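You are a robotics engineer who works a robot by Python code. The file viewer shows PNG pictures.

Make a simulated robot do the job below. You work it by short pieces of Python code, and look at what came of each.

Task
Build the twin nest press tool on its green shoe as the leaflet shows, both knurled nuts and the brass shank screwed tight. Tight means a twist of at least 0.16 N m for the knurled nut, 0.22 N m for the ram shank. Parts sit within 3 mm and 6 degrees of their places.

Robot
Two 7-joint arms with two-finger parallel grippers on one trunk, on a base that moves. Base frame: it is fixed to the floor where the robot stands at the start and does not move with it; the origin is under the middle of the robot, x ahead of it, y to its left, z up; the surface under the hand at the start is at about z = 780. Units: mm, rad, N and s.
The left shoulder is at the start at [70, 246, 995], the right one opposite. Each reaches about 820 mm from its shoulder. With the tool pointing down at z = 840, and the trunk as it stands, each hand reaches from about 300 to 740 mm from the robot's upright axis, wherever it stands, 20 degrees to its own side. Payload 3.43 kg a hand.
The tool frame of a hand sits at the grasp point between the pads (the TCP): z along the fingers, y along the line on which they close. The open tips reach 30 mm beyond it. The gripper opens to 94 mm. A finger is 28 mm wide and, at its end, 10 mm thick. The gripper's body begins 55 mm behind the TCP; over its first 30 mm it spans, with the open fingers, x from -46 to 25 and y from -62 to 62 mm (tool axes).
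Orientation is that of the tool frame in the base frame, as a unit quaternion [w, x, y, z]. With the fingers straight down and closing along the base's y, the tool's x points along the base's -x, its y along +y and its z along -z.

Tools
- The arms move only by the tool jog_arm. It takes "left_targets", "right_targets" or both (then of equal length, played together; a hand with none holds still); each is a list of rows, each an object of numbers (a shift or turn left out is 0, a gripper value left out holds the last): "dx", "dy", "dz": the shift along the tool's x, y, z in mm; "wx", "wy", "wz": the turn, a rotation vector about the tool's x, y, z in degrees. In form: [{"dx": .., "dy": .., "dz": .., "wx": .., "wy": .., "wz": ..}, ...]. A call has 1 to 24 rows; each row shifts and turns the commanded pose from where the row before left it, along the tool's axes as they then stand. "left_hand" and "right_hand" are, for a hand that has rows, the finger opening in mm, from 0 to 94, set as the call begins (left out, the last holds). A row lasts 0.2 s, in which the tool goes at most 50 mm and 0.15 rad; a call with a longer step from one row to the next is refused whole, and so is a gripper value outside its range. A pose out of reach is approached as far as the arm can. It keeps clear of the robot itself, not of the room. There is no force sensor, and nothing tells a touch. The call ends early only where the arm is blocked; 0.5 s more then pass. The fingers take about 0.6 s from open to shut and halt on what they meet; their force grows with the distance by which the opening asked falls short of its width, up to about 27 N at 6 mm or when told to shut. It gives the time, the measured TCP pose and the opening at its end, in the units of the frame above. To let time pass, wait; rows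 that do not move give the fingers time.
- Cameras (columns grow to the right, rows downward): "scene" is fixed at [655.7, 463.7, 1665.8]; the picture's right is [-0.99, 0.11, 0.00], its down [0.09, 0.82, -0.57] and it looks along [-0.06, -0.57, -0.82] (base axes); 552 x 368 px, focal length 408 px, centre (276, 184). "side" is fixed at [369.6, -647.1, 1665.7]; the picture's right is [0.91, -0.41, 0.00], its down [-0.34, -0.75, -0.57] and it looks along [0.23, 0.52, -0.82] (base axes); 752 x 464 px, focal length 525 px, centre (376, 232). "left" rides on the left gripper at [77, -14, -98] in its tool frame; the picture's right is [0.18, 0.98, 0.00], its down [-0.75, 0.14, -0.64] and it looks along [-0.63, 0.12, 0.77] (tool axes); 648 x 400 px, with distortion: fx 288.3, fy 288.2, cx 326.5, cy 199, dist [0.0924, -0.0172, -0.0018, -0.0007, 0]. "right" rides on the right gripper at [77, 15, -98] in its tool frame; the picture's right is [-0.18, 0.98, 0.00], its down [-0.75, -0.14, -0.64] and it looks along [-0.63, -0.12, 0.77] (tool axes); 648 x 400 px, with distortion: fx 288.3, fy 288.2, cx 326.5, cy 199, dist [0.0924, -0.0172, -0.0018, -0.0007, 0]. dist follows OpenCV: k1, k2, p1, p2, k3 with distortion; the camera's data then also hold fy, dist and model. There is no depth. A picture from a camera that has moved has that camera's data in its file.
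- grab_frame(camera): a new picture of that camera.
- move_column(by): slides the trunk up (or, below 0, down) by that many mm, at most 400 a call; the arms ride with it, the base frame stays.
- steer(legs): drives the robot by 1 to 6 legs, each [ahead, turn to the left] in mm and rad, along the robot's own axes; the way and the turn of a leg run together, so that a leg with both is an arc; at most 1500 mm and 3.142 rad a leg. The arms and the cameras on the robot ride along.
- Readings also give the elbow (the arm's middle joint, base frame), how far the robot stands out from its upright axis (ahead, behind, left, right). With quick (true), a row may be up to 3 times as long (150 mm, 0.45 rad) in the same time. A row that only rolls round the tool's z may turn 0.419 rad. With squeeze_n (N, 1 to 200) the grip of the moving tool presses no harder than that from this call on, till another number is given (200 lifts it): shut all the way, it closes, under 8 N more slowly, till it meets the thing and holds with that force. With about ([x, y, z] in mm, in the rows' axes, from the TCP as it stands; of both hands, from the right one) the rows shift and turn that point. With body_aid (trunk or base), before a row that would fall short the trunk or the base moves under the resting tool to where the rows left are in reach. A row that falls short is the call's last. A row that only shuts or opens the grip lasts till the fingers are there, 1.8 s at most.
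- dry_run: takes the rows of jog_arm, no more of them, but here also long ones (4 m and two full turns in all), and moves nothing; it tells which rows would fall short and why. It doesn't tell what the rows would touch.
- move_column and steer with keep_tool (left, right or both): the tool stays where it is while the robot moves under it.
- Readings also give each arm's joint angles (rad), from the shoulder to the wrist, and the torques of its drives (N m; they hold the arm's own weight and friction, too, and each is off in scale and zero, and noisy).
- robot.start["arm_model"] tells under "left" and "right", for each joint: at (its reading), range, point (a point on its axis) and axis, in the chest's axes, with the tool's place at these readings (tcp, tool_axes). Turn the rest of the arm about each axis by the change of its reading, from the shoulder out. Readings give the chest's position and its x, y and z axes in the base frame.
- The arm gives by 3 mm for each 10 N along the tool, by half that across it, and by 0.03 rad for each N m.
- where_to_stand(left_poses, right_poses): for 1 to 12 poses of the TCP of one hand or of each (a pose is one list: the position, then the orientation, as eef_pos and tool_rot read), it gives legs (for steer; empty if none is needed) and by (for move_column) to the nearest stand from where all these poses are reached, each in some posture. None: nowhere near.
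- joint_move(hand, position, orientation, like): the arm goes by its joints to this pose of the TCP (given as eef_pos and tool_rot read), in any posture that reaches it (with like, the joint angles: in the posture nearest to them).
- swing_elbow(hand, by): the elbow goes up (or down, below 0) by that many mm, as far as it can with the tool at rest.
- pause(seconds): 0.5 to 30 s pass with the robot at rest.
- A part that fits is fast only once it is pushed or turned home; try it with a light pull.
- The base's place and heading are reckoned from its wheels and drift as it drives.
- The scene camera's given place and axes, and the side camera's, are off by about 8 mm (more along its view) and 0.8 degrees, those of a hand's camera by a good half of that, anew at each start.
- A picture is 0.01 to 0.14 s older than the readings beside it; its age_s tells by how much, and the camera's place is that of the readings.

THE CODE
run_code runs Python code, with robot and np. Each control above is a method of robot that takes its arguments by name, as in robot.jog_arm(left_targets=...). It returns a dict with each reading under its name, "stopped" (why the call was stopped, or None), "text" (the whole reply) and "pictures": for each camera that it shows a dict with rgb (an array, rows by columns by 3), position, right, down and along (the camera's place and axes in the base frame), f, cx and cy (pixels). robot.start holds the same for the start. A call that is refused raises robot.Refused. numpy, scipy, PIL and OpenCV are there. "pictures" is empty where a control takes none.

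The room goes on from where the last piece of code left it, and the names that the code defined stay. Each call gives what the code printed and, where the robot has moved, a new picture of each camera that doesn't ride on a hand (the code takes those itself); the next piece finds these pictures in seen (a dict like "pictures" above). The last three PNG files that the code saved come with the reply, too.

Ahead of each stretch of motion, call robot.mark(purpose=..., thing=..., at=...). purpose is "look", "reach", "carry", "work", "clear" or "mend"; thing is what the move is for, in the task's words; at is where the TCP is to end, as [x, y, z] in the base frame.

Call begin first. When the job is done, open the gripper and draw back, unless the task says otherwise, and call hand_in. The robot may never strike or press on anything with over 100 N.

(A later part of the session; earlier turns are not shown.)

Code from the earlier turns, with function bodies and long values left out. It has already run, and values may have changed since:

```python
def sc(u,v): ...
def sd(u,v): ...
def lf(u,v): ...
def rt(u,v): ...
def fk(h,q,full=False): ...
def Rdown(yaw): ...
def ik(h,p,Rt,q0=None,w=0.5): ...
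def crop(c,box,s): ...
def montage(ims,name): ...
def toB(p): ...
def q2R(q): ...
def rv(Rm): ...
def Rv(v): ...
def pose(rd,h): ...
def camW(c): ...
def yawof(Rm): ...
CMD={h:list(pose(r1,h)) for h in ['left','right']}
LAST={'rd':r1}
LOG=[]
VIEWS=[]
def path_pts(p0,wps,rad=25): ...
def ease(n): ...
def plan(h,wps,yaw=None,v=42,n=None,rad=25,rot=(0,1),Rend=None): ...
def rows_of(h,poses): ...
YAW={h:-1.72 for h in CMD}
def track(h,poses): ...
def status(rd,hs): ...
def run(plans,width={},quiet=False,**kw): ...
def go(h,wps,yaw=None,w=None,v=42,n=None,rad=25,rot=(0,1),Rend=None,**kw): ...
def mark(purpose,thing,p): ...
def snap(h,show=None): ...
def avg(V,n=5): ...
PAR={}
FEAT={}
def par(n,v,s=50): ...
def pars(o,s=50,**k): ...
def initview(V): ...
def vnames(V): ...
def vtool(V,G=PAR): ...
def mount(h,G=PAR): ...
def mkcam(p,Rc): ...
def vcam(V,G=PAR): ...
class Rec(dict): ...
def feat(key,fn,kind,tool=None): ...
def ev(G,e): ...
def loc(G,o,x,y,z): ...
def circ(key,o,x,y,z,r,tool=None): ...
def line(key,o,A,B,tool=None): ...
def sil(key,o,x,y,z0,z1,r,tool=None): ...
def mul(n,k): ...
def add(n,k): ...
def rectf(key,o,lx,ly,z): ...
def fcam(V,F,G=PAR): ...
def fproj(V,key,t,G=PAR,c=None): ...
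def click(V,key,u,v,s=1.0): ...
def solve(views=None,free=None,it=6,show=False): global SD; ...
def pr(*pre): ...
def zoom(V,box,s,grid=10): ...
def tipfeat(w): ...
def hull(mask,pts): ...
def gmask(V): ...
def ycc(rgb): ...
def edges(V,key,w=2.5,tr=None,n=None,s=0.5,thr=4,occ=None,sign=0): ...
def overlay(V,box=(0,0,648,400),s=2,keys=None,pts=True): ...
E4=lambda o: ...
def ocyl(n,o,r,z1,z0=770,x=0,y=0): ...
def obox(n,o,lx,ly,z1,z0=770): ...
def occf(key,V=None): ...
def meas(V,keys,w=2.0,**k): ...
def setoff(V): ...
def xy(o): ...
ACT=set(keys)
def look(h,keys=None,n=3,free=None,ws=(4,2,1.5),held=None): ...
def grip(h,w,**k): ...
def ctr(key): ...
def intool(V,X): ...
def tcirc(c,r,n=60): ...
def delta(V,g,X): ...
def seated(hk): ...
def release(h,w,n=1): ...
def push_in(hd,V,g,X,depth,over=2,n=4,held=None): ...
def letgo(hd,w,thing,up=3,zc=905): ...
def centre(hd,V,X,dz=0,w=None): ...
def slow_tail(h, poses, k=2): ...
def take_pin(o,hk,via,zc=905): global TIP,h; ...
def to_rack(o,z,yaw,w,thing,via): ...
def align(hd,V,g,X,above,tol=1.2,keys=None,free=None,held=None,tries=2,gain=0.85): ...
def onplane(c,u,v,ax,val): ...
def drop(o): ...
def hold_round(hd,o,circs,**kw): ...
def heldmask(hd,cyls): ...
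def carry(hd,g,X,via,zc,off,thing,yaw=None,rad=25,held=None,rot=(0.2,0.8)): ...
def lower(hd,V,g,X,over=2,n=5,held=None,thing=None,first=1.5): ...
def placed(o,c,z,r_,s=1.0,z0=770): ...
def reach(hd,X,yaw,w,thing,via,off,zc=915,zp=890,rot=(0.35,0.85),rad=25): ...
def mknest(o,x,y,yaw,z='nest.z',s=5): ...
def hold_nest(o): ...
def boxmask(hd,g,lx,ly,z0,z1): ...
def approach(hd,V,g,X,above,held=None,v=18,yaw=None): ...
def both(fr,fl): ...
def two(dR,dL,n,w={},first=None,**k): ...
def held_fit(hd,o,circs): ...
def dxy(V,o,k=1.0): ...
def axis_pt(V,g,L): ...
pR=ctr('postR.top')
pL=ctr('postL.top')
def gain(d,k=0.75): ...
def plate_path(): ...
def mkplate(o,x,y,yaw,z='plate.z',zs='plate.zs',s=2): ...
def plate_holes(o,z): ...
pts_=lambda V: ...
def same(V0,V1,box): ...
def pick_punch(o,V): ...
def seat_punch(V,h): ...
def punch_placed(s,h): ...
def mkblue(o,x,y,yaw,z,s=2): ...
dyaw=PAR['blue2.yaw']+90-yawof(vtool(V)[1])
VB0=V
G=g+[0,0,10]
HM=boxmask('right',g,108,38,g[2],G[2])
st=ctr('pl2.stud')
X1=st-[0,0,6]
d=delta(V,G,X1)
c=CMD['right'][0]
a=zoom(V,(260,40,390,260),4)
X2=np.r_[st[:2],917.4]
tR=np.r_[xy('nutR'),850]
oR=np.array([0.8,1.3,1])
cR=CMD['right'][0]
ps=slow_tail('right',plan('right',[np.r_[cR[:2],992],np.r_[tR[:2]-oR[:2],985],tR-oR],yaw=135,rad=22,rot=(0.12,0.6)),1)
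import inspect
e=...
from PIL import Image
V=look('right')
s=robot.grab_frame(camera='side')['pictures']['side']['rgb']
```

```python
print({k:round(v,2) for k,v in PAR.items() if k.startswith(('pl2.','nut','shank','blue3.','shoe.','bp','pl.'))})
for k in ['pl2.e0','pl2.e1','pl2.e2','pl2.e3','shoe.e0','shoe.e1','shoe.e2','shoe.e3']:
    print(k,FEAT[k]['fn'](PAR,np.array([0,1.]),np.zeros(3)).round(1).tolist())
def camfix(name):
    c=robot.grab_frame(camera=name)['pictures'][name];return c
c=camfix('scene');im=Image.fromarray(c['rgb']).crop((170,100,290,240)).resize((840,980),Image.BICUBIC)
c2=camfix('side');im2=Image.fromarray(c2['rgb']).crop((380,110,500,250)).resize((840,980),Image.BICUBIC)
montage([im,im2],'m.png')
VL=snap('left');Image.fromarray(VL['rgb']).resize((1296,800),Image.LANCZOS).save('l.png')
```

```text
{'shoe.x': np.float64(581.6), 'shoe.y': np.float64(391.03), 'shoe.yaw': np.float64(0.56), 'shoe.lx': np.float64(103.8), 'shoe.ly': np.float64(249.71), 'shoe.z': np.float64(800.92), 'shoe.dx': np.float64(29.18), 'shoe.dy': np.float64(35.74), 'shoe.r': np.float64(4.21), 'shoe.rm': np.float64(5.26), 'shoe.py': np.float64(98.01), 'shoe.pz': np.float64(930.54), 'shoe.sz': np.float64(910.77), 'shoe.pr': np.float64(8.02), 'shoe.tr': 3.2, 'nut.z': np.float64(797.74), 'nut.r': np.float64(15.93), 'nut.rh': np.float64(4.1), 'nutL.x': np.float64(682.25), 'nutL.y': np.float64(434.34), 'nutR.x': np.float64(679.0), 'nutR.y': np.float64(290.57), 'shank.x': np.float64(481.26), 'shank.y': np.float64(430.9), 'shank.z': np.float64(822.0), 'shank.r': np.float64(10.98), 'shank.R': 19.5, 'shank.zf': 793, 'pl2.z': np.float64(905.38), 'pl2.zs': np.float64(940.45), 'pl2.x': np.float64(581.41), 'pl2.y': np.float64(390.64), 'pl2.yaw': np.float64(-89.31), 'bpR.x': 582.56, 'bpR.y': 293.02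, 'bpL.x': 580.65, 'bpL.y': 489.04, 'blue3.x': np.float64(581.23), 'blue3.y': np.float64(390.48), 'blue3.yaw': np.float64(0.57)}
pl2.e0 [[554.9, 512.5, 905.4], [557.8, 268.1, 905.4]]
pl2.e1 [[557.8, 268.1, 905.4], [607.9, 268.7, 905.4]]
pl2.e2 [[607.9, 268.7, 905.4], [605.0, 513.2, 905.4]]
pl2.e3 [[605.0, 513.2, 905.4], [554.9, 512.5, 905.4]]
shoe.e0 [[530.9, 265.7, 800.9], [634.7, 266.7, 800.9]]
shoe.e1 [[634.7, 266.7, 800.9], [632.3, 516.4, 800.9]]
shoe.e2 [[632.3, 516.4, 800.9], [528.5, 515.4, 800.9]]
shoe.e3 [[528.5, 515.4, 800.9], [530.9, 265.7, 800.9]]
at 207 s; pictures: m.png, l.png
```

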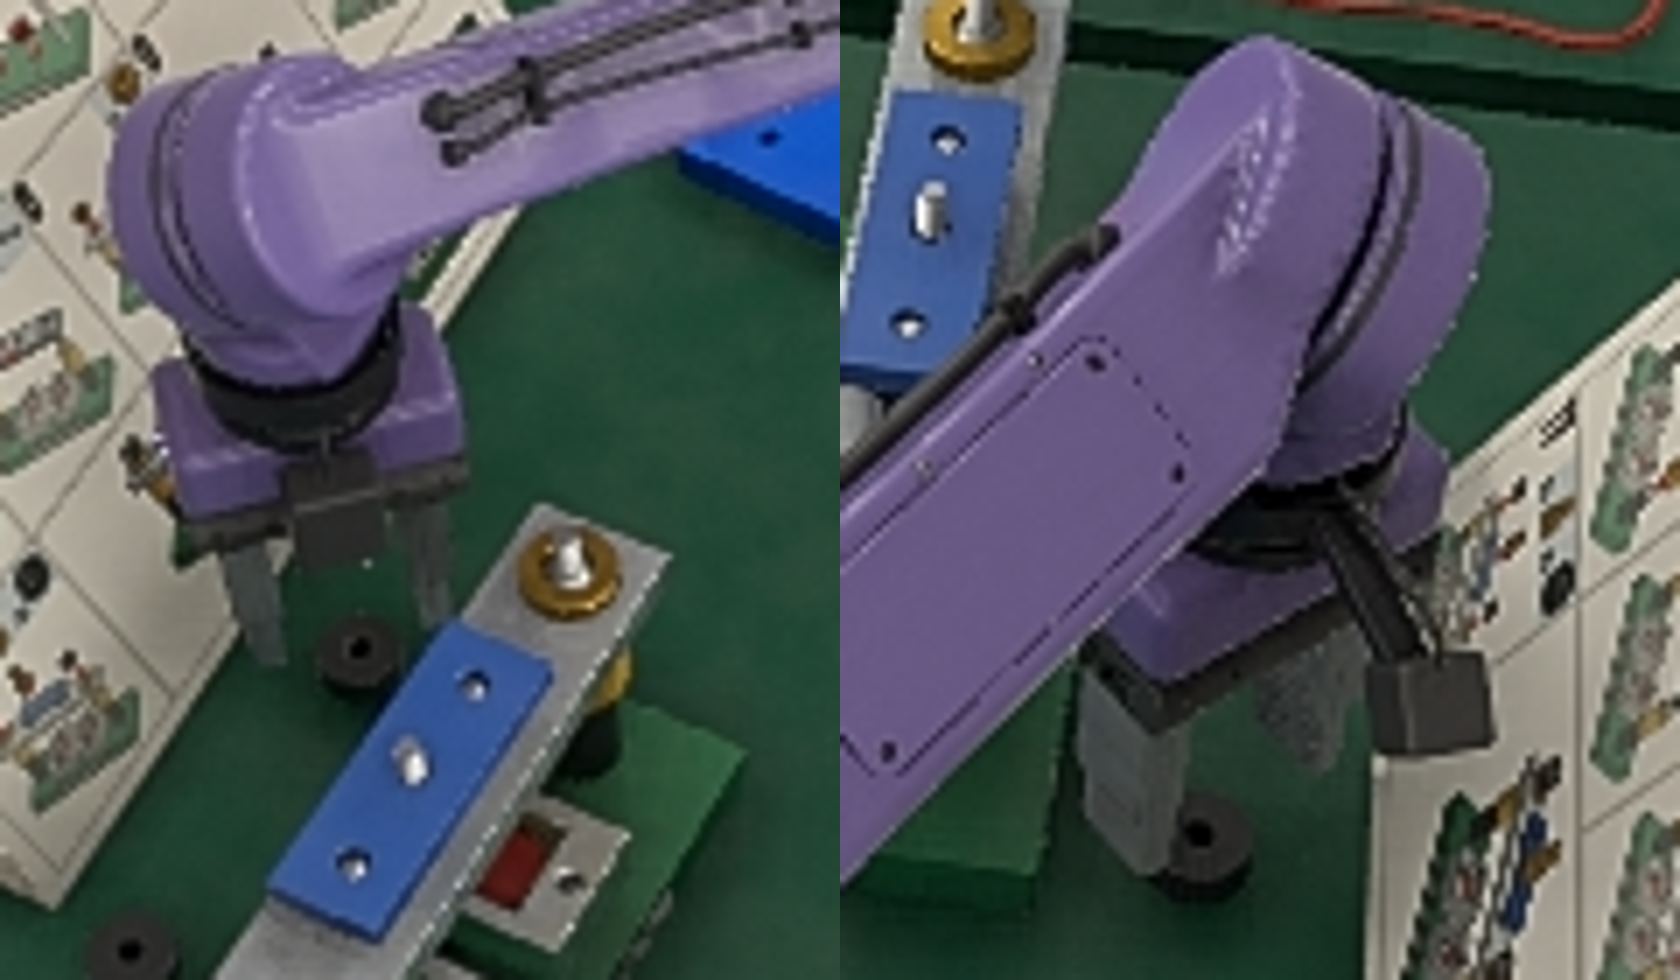

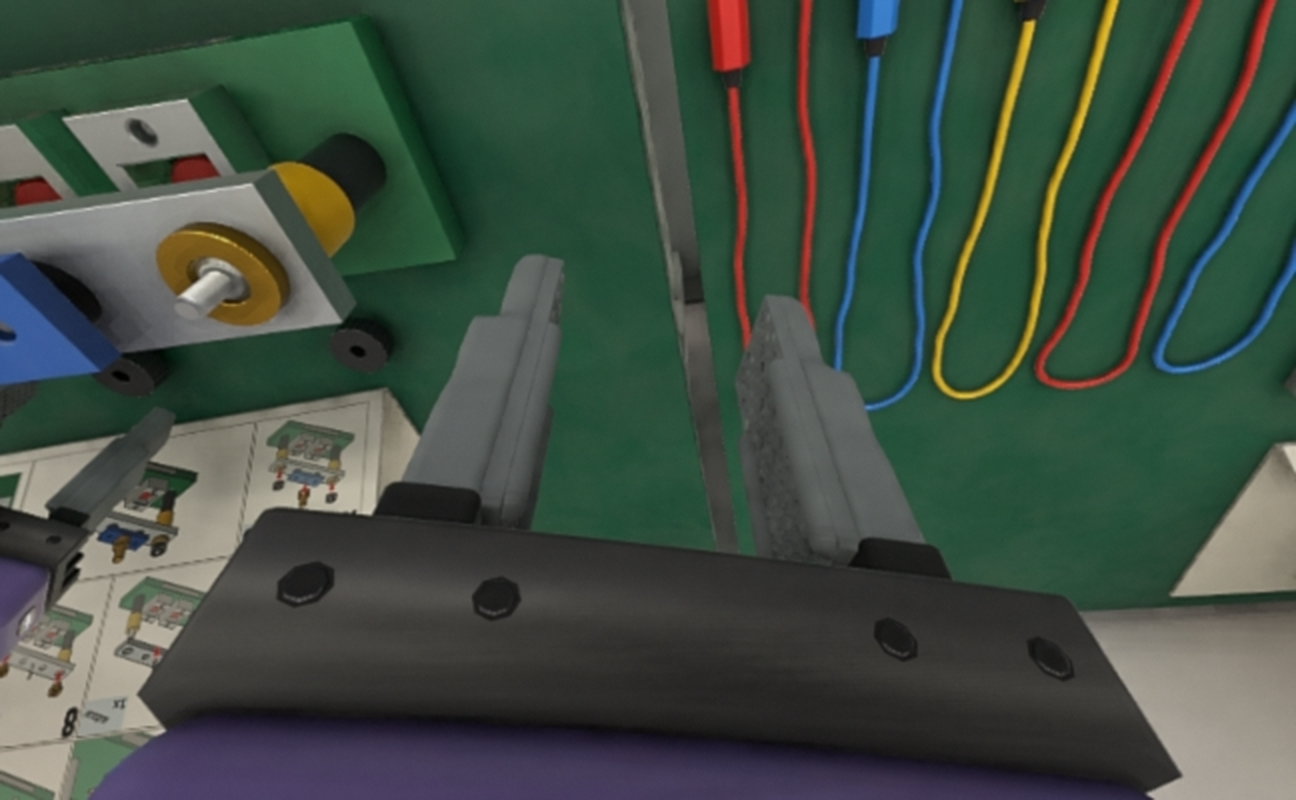

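```python
tg=np.r_[xy('nutR'),813.0];mark('reach','knurled nut',tg)
d=tg-vtool(V)[0]
run({'right':slow_tail('right',plan('right',[CMD['right'][0]+[0.85*d[0],0.85*d[1],-8],CMD['right'][0]+gain(d,0.85)],n=3,rad=2),1)})
V=look('right');print(intool(V,np.r_[xy('nutR'),797.7]))
overlay(V,(220,80,460,300),4).save('r.png')
```

```text
t=208.2 right cmd [677.01 288.16 812.67] yaw 135.0 err [0.88 1.98 1.73] rot [ 0.23 -0.02 -0.03] w 49.9 q7 -0.702 tq [18.22, -0.36, 7.54, 0.31, -0.06, 0.12, -0.02] stop None
n 83 median|r| 0.084 rms 0.503
view 129 tool [679.69 290.05 813.8 ] off [2.68 1.89 1.14] rot err [ 0.11 -0.03 -0.08] a [-1.8   0.09  0.6 ] b [ 1.27  0.49 -0.23]
[-0.84  0.15 16.1 ]
at 208 s; pictures: scene, side, r.png
```

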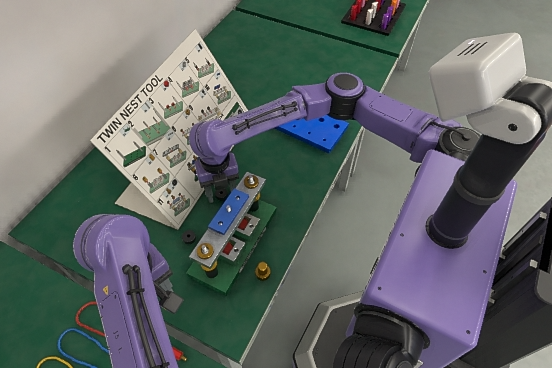

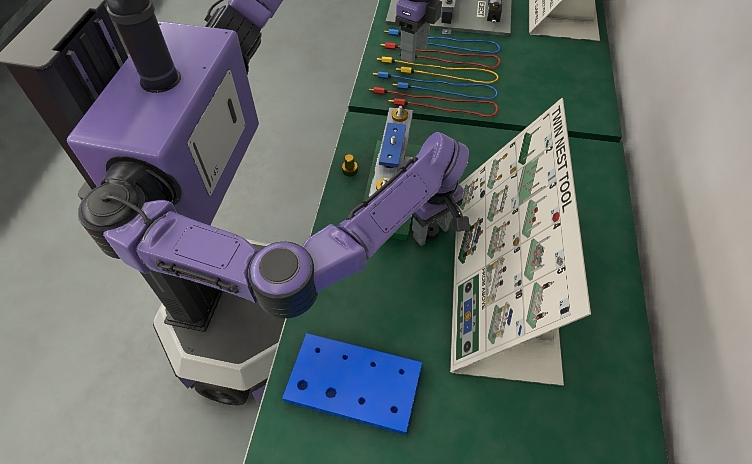

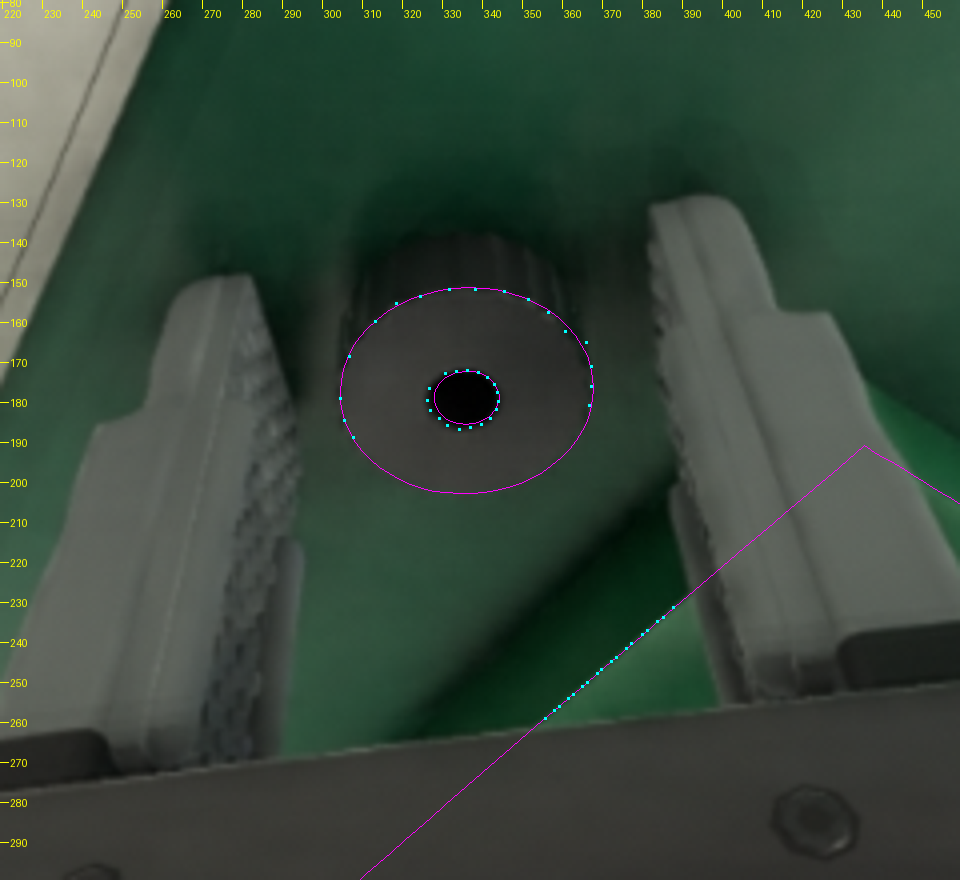

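```python
V,gN=hold_round('right','nutR',[('nut.z','nut.r'),('nut.z','nut.rh')])
overlay(V,(220,80,460,300),4).save('r.png');status(LAST['rd'],['right'])
print(pR,pL,st)
```

```text
n 68 median|r| 0.086 rms 0.593
view 130 tool [679.77 289.99 813.22] off [2.76 1.84 0.55] rot err [ 0.12 -0.05 -0.05] a [-1.63 -0.05  0.78] b [ 1.34  0.42 -0.04]
grip [-0.99  0.52 15.48] shifted [-0.27 -0.21] w 30.7
t=208.8 right cmd [677.01 288.16 812.67] yaw 135.0 err [1.13 1.79 1.33] rot [ 0.23 -0.02 -0.03] w 30.7 q7 -0.703 tq [18.75, -1.3, 7.54, -0.22, 0.1, -0.04, 0.05] stop None
[582.56 293.02 930.54] [580.65 489.04 930.54] [581.41 390.64 940.45]
at 209 s; pictures: scene, side, r.png
```

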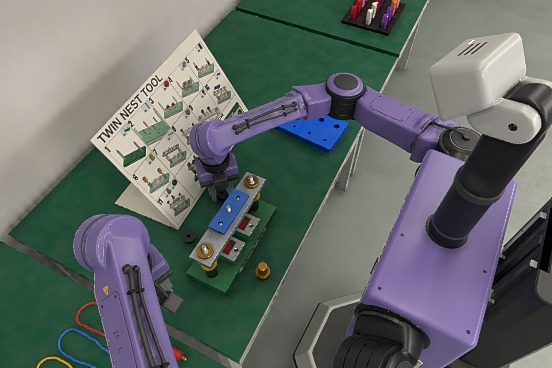

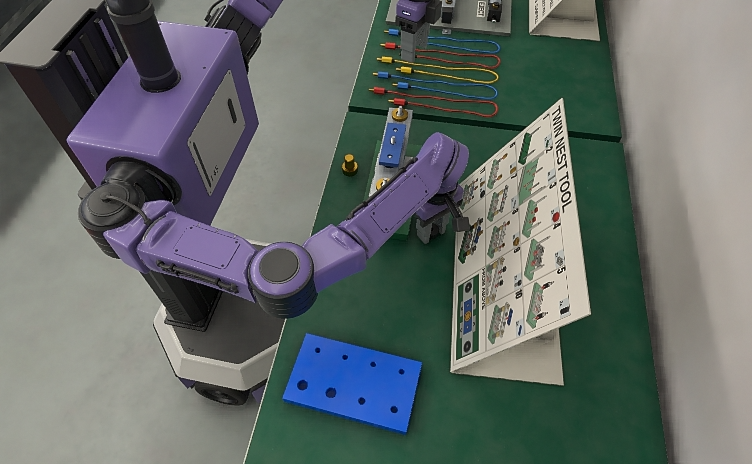

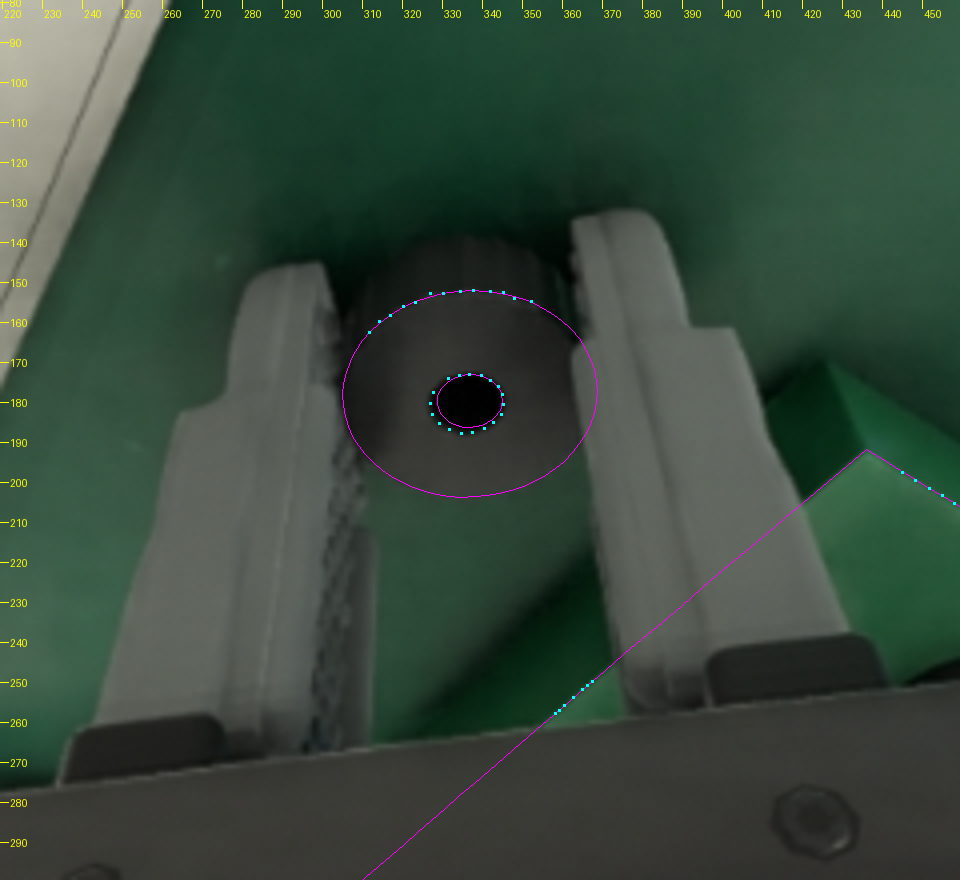

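```python
gb=gN+[0,0,18.6]
HM=heldmask('right',[(gN,16,gN[2],gb[2])])
V=carry('right',gb,pR+[0,0,5],[],982,np.array([1.2,1.2,0.5]),'knurled nut',yaw=248,rad=30,held=HM,rot=(0.15,0.95))
overlay(V).save('r.png')
```

```text
t=213.5 right cmd [581.25 292.93 969.12] yaw 248.0 err [0.74 0.99 2.98] rot [ 0.    0.   -0.18] w 30.7 q7 -2.086 tq [16.12, -0.37, 8.0, -1.1, -0.06, 0.14, 0.04] stop None
n 264 median|r| 0.234 rms 0.551
view 131 tool [583.14 294.3  972.44] off [1.89 1.37 3.32] rot err [ 0.08  0.32 -0.21] a [-1.15 -0.38 -0.34] b [-1.02  0.72 -0.41]
to place [-0.49 -0.22 -2.82]
at 214 s; pictures: scene, side, r.png
```

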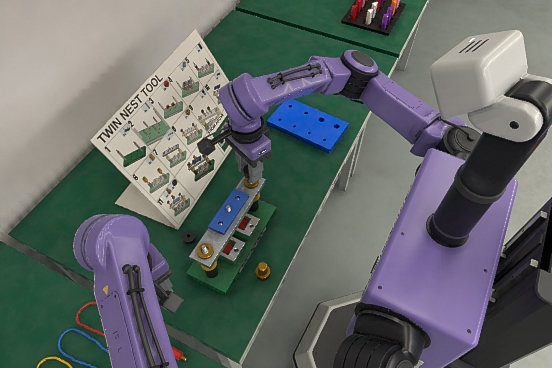

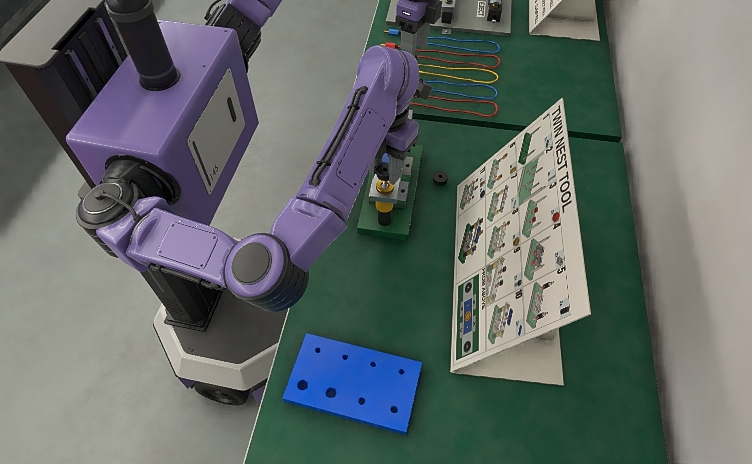

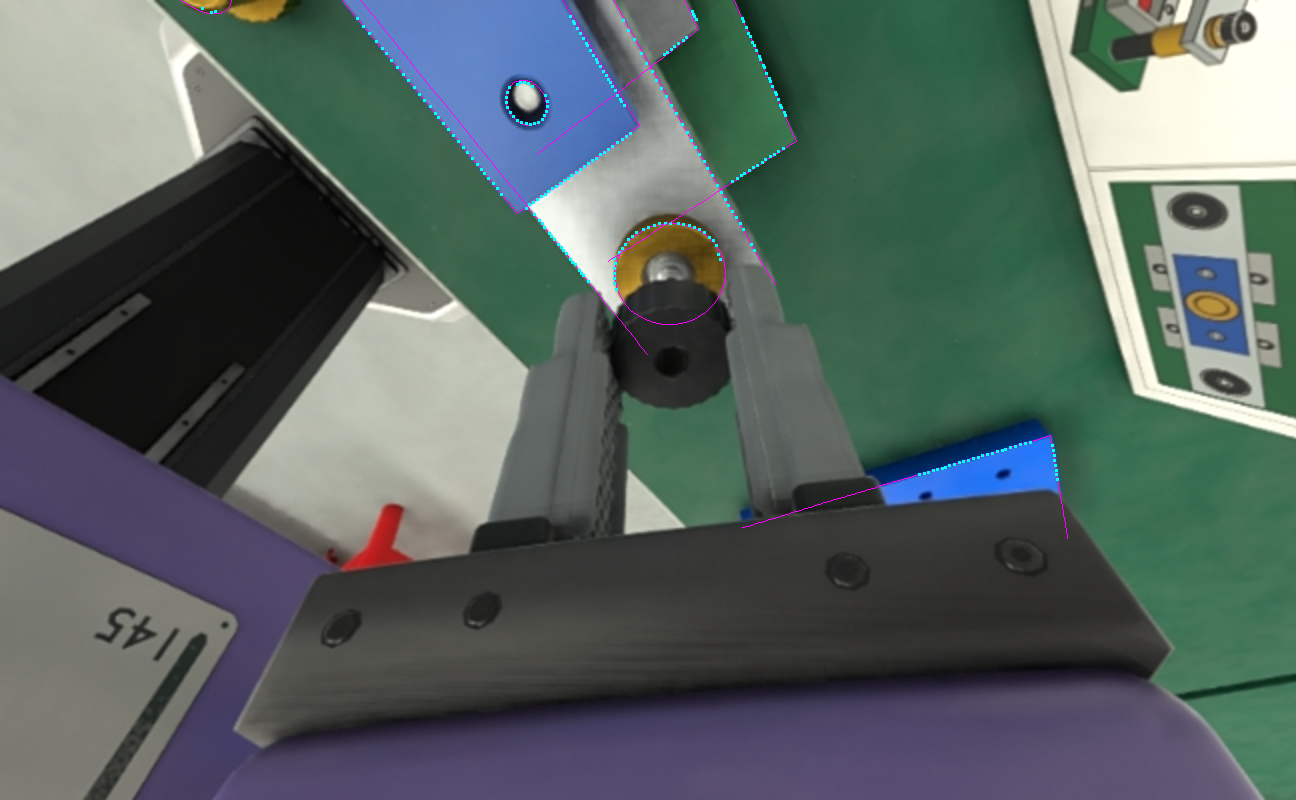

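```python
Vh=V
d=delta(V,gb,pR);c=CMD['right'][0];mark('work','knurled nut',c+[0,0,-11])
go('right',[c+[d[0],d[1],-2],c+[d[0],d[1],-11]],n=4,rad=1)
V=look('right',held=HM);print('nut bottom',vtool(V)[0]+vtool(V)[1]@gb, 'slip',same(Vh,V,(312,160,362,205)))
montage([zoom(Vh,(270,90,410,220),6),zoom(V,(270,90,410,220),6)],'r.png')
```

```text
t=214.8 right cmd [580.75 292.71 958.12] yaw 248.0 err [1.92 1.43 1.48] rot [ 0.09 -0.07 -0.18] w 30.7 q7 -2.091 tq [16.23, 0.04, 8.27, -0.74, 0.15, 0.17, -0.01] stop None
n 270 median|r| 0.195 rms 0.548
view 132 tool [582.91 294.26 960.35] off [2.16 1.55 2.23] rot err [ 0.11  0.39 -0.24] a [-0.24 -0.12 -0.75] b [-0.9  -0.39  0.57]
nut bottom [582.79 293.22 926.27] slip [0.07 0.52]
at 215 s; pictures: scene, side, r.png
```

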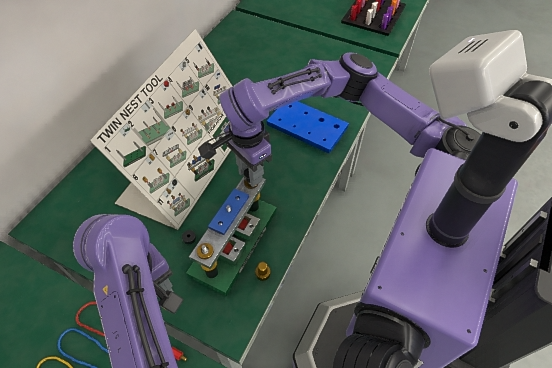

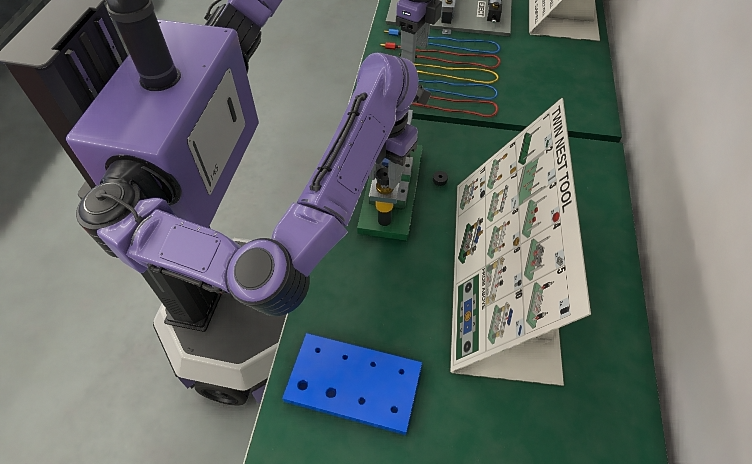

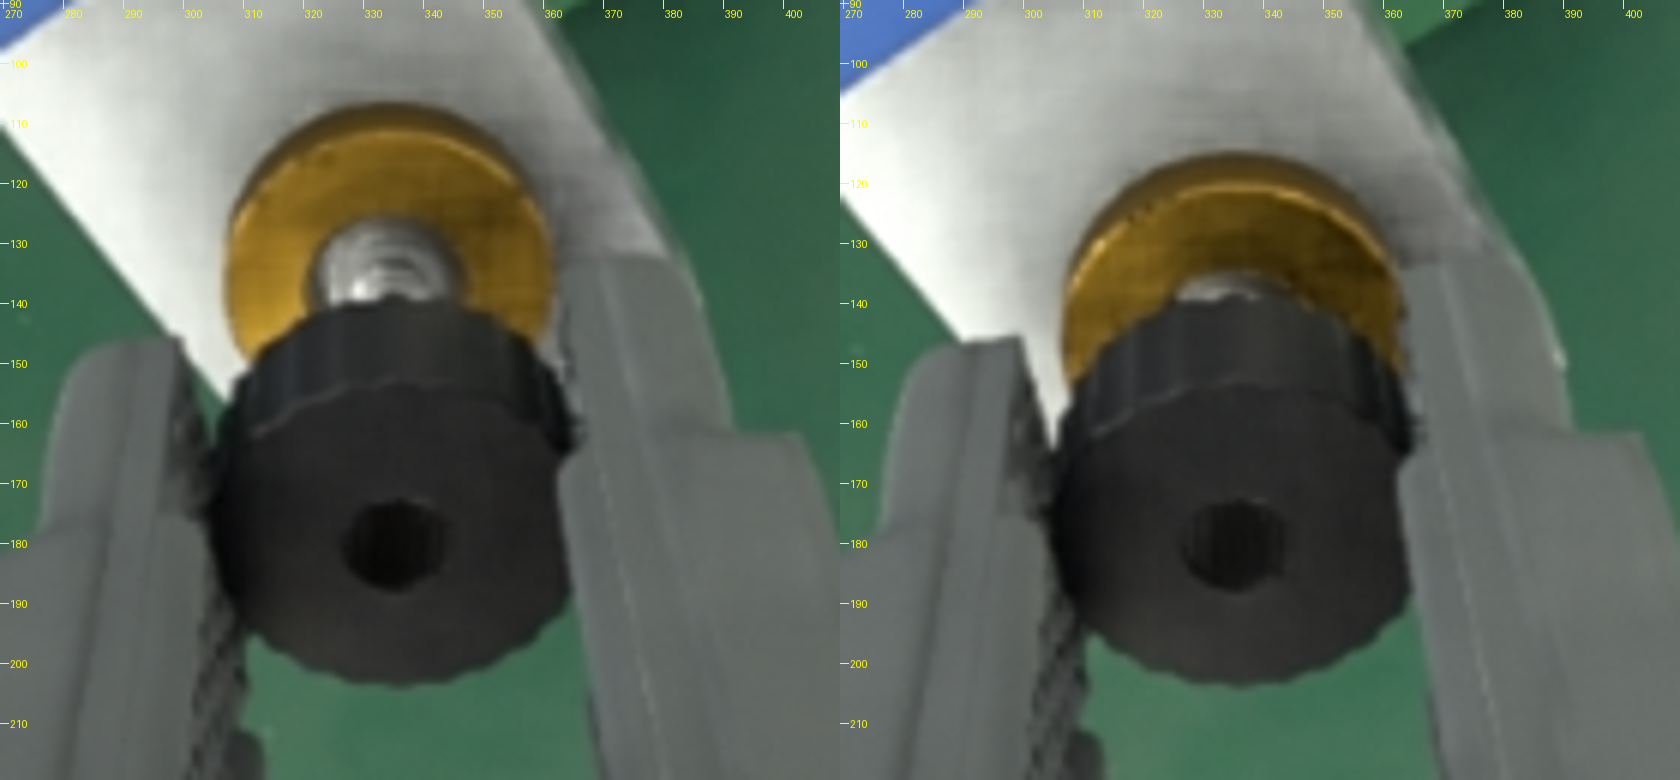

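```python
V1=V
c=CMD['right'][0];go('right',[c+[0,0,-8]],n=3)
V=look('right',held=HM);print('nut bottom',vtool(V)[0]+vtool(V)[1]@gb, 'slip',same(Vh,V,(312,160,362,205)))
montage([zoom(V1,(270,90,410,220),6),zoom(V,(270,90,410,220),6)],'r.png')
```

```text
t=215.8 right cmd [580.75 292.71 950.12] yaw 248.0 err [1.46 3.18 3.88] rot [ 0.09 -0.07 -0.18] w 30.7 q7 -2.096 tq [14.76, -0.43, 7.02, 0.04, 0.47, 0.26, 0.01] stop None
n 273 median|r| 0.217 rms 0.619
view 133 tool [583.53 294.44 954.3 ] off [2.78 1.73 4.18] rot err [ 0.08  0.36 -0.25] a [-1.31  1.45 -0.3 ] b [-0.73  0.32 -1.62]
nut bottom [583.43 293.38 920.22] slip [-0.11 -0.02]
at 216 s; pictures: scene, side, r.png
```

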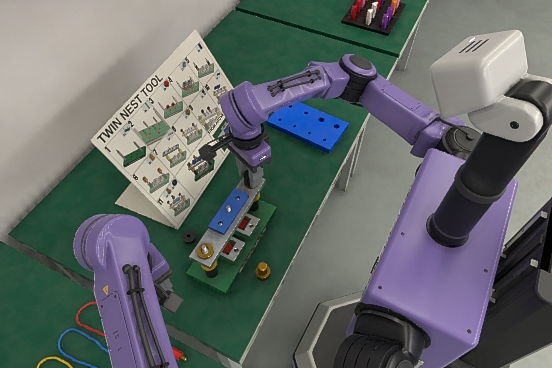

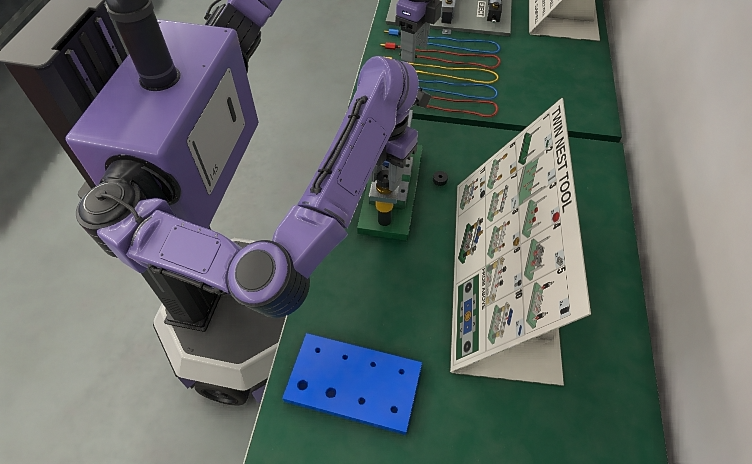

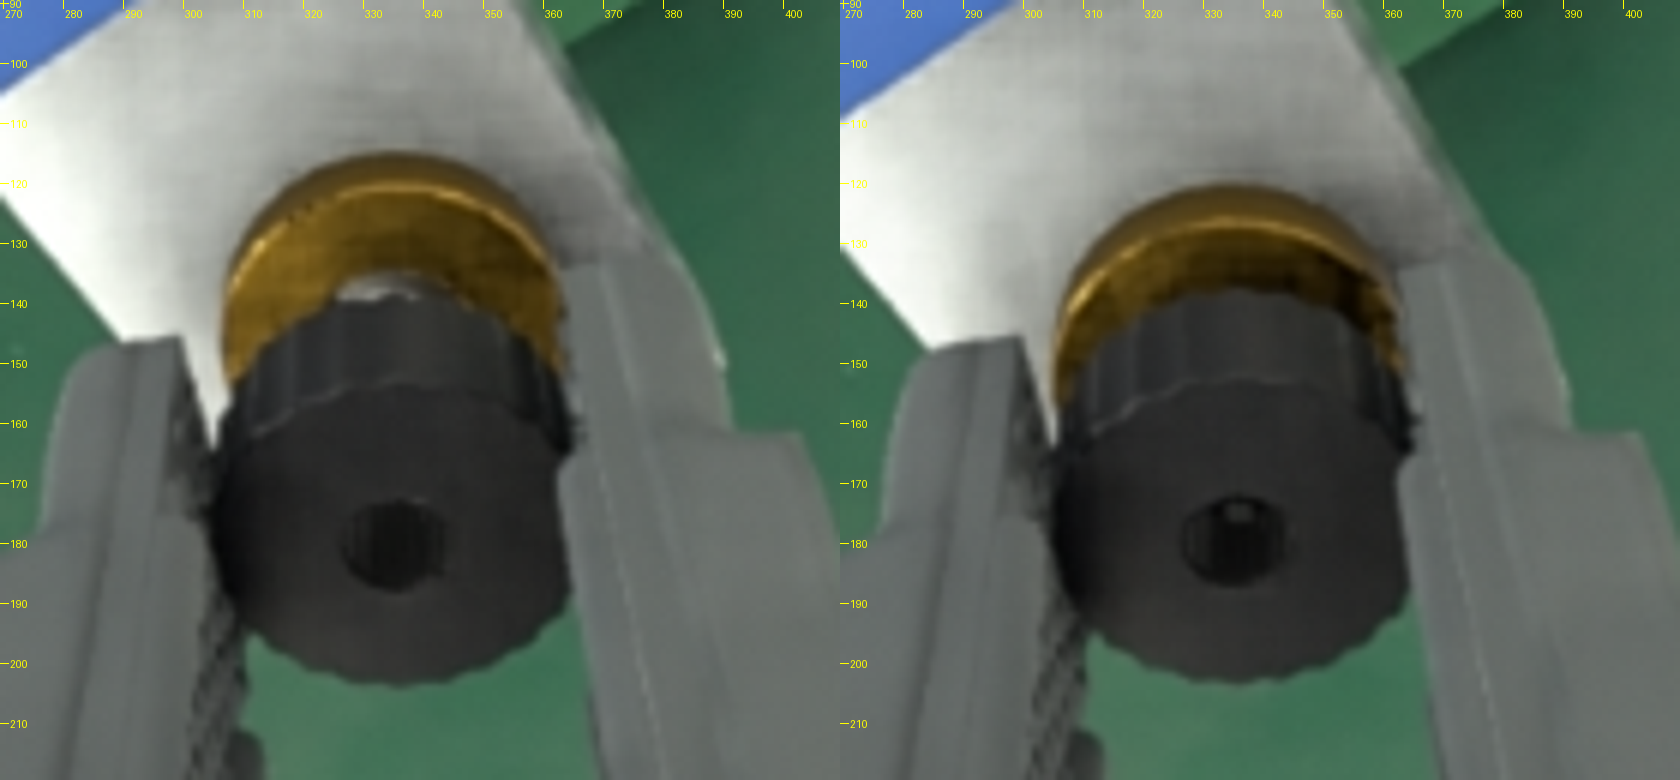

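```python
print([l for l in LAST['rd']['text'].split('\n') if 'allow' in l or 'right_joint' in l or 'elbow' in l])
for kw in [dict(right_targets=[dict(wz=23.9)]*12),dict(right_targets=[dict(wz=23.9,dz=0.2)]*12),dict(right_targets=[dict(wz=23.9)]*12,about=[-1,0.5,25]),dict(right_targets=[dict(wz=23.9)]*14)]:
    try: print(robot.dry_run(**kw)['text'][:600])
    except Exception as e: print('ERR',e)
```

```text
['left_elbow: [724.0, 496.5, 1103.4]', 'right_joint angles: [1.669, 0.363, 1.871, 1.655, -0.515, -2.429, -2.096]', 'right_joint torques: [14.76, -0.43, 7.02, 0.04, 0.47, 0.26, 0.01]', 'right_elbow: [387.7, -263.8, 1033.5]', "right joints allow a turn about the tool's z of: [6.283, -1.222]"]
every row is in reach
every row is in reach
every row is in reach
every row is in reach
at 216 s; pictures: scene, side
```

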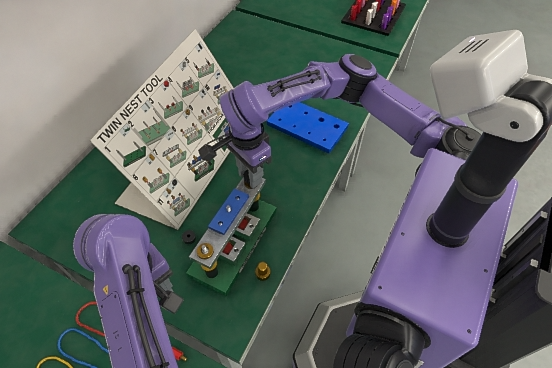

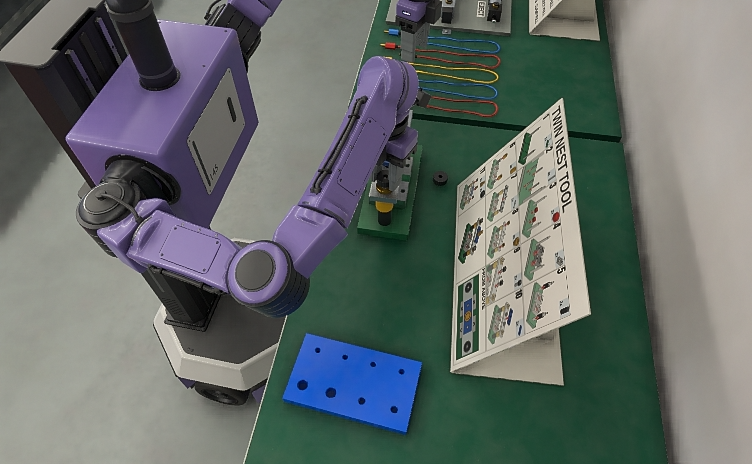

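```python
def roll(h,deg,dz=0.,about=None,w=None,step=23.9,ramp=True,dxy=None,quiet=False,**kw):
    # deg>0: clockwise seen from above; dz>0: down
    n=int(np.ceil(abs(deg)/step));wt=np.ones(n)
    if ramp:
        n=1
        while True:
            wt=np.ones(n)
            if n>2: wt[0]=wt[-1]=0.6
            if abs(deg)*wt.max()/wt.sum()<=step: break
            n+=1
    wt=wt/wt.sum();ab=np.zeros(3) if about is None else np.array(about,float)
    p,Rm=CMD[h];P=p+Rm@ab;rows=[];poses=[]
    for f in wt:
        d=np.array([0,0,dz*f])
        if dxy is not None: d=d+Rm.T@np.r_[np.array(dxy)*f,0]
        r=dict(wz=float(deg*f))
        for k,x in zip(['dx','dy','dz'],d):
            if abs(x)>1e-6: r[k]=float(x)
        rows.append(r);P=P+Rm@d;Rm=Rm@Rv([0,0,np.radians(deg*f)]);poses.append((P-Rm@ab,Rm))
    a={h+'_targets':rows,**kw}
    if about is not None: a['about']=[float(x) for x in ab]
    if w is not None: a[h+'_hand']=float(w)
    rd=robot.jog_arm(**a);track(h,poses);LAST['rd']=rd
    LOG.append((h,CMD[h][0].copy(),CMD[h][1].copy(),{k:v for k,v in rd.items() if k!='pictures'}))
    if rd['stopped']: print('STOPPED',rd['text'])
    if not quiet: status(rd,[h])
    return rd
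V1=V
mark('work','knurled nut',CMD['right'][0]+[0,0,-1])
for kw in [dict(dz=0.8,about=[-0.9,0.3,25]),dict(about=[-0.9,0.3,25]),dict()]:
    try: roll('right',170,**kw);print('ok with',kw);break
    except robot.Refused as e: print('refused',kw,e)
V=look('right',held=HM);print('nut bottom',vtool(V)[0]+vtool(V)[1]@gb, 'slip',same(Vh,V,(312,160,362,205)))
montage([zoom(V1,(270,90,410,220),6),zoom(V,(270,90,410,220),6)],'r.png');overlay(V).save('o.png')
```

```text
t=218.1 right cmd [580.8  290.82 949.32] yaw 78.0 err [1.47 1.24 1.58] rot [-0.03 -0.25 -0.47] w 30.5 q7 0.283 tq [14.03, 0.64, 5.58, -4.2, 0.29, 0.2, 0.06] stop None
ok with {'dz': 0.8, 'about': [-0.9, 0.3, 25]}
n 207 median|r| 0.184 rms 0.586
view 134 tool [582.78 291.97 952.04] off [1.98 1.14 2.72] rot err [ 0.13 -0.14 -0.5 ] a [-0.51  0.1  -1.14] b [ 0.25  0.42 -0.78]
nut bottom [582.58 293.12 917.97] slip [-0.23  0.51]
at 218 s; pictures: scene, side, r.png, o.png
```

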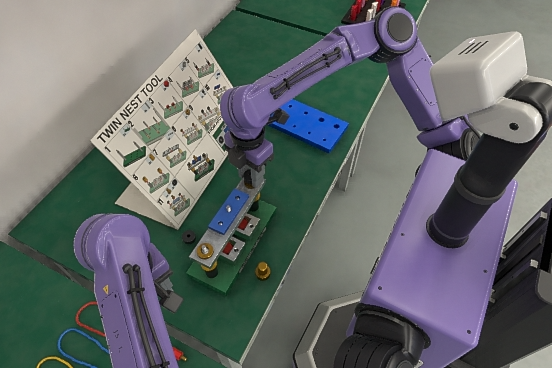

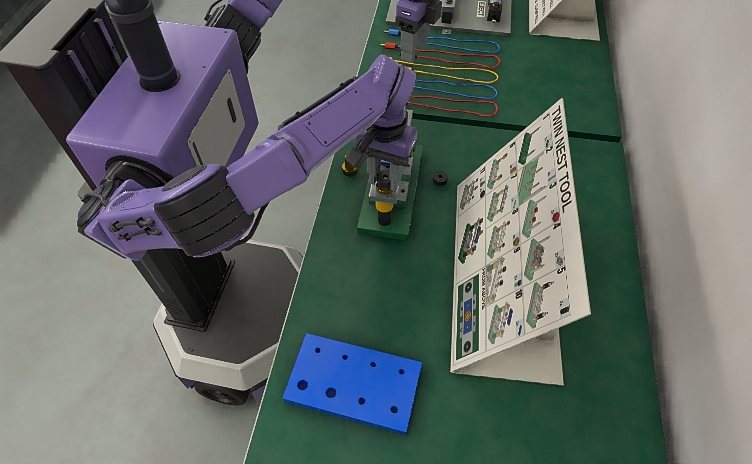

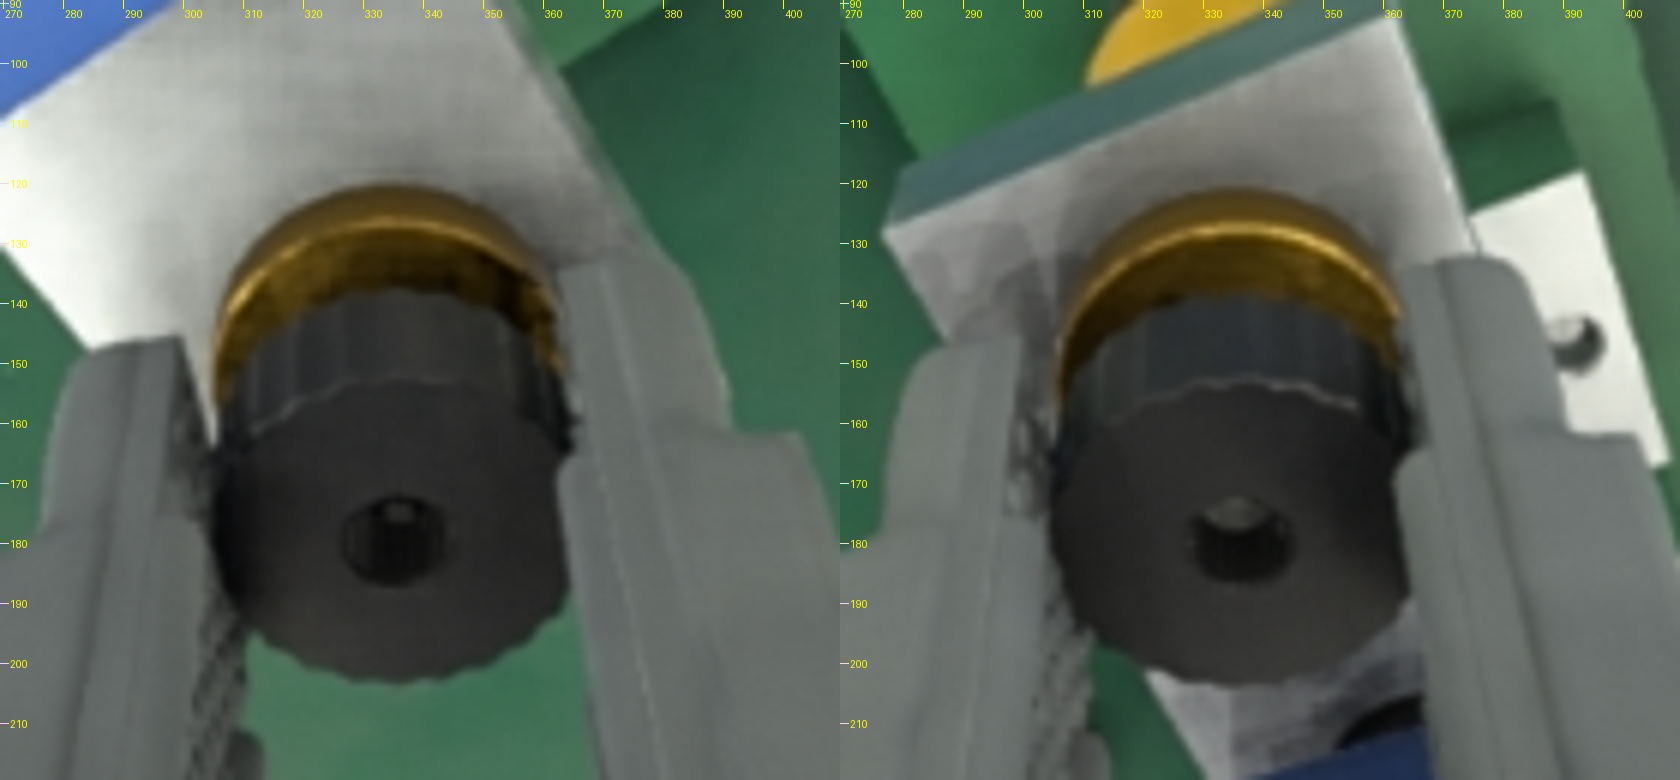

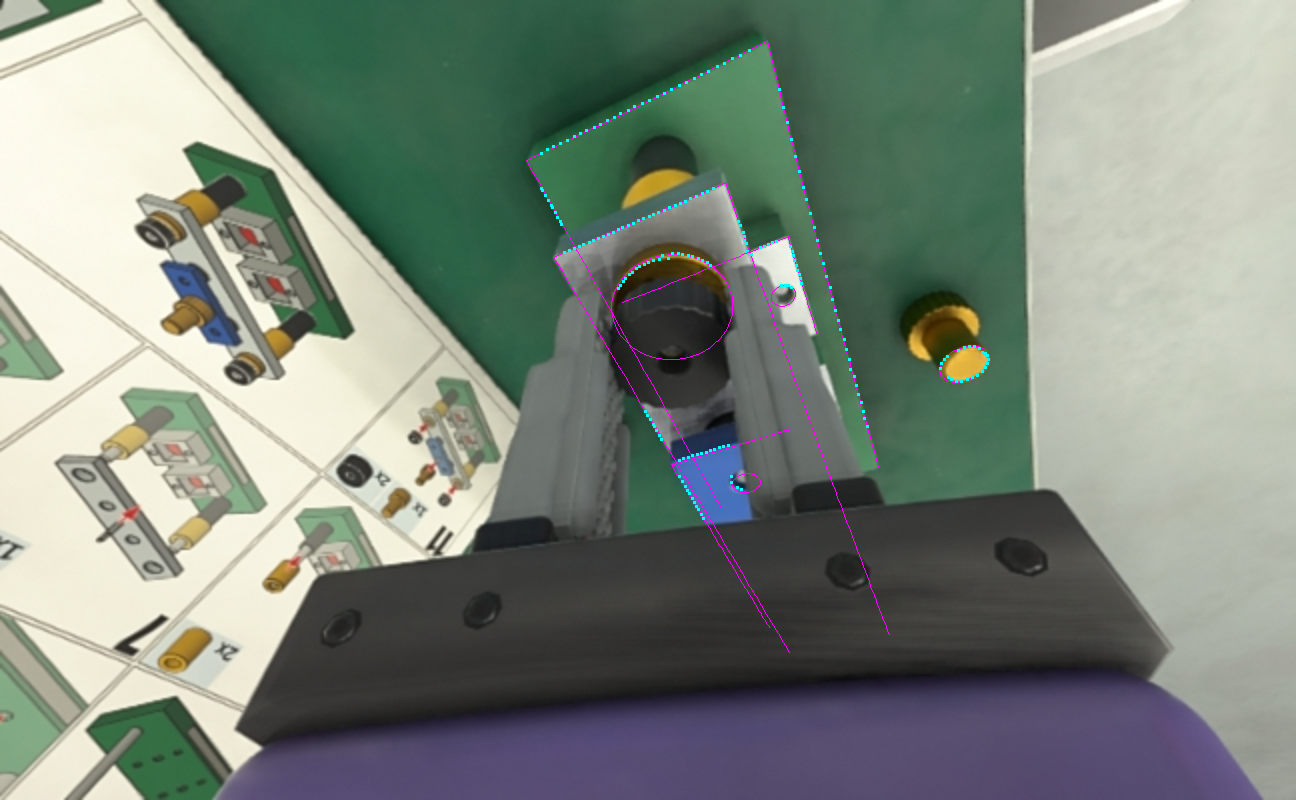

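```python
print([l for l in LAST['rd']['text'].split('\n') if 'allow' in l or 'right_joint a' in l or 'right_elbow' in l])
V1=V
roll('right',140,dz=1.5,about=[-0.9,0.3,25])
V=look('right',held=HM);print('nut bottom',vtool(V)[0]+vtool(V)[1]@gb, 'slip',same(Vh,V,(312,160,362,205)))
montage([zoom(V1,(270,90,410,220),6),zoom(V,(270,90,410,220),6)],'r.png');overlay(V).save('o.png')
print([l for l in LAST['rd']['text'].split('\n') if 'allow' in l or 'right_joint a' in l or 'right_elbow' in l])
```

```text
['right_joint angles: [2.278, 0.342, 1.185, 1.66, -0.396, -1.717, 0.283]', 'right_elbow: [342.6, -227.8, 1170.7]', "right joints allow a turn about the tool's z of: [3.491, -4.189]"]
t=220.0 right cmd [580.01 292.42 947.82] yaw -62.0 err [1.84 1.53 4.48] rot [ 0.08 -0.14 -0.22] w 30.5 q7 2.164 tq [10.75, 2.97, 1.3, -5.86, -0.17, -0.29, 0.07] stop None
n 245 median|r| 0.308 rms 0.78
view 135 tool [582.3  294.13 952.26] off [2.29 1.71 4.44] rot err [-0.04 -0.08 -0.2 ] a [-0.45 -0.18  0.04] b [ 0.31 -0.13 -0.99]
nut bottom [583.26 293.48 918.18] slip [-0.69  0.55]
['right_joint angles: [2.724, -0.003, 0.651, 1.658, 0.117, -1.363, 2.164]', 'right_elbow: [331.3, -105.8, 1248.7]', "right joints allow a turn about the tool's z of: [1.047, -6.283]"]
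at 220 s; pictures: scene, side, r.png, o.png
```

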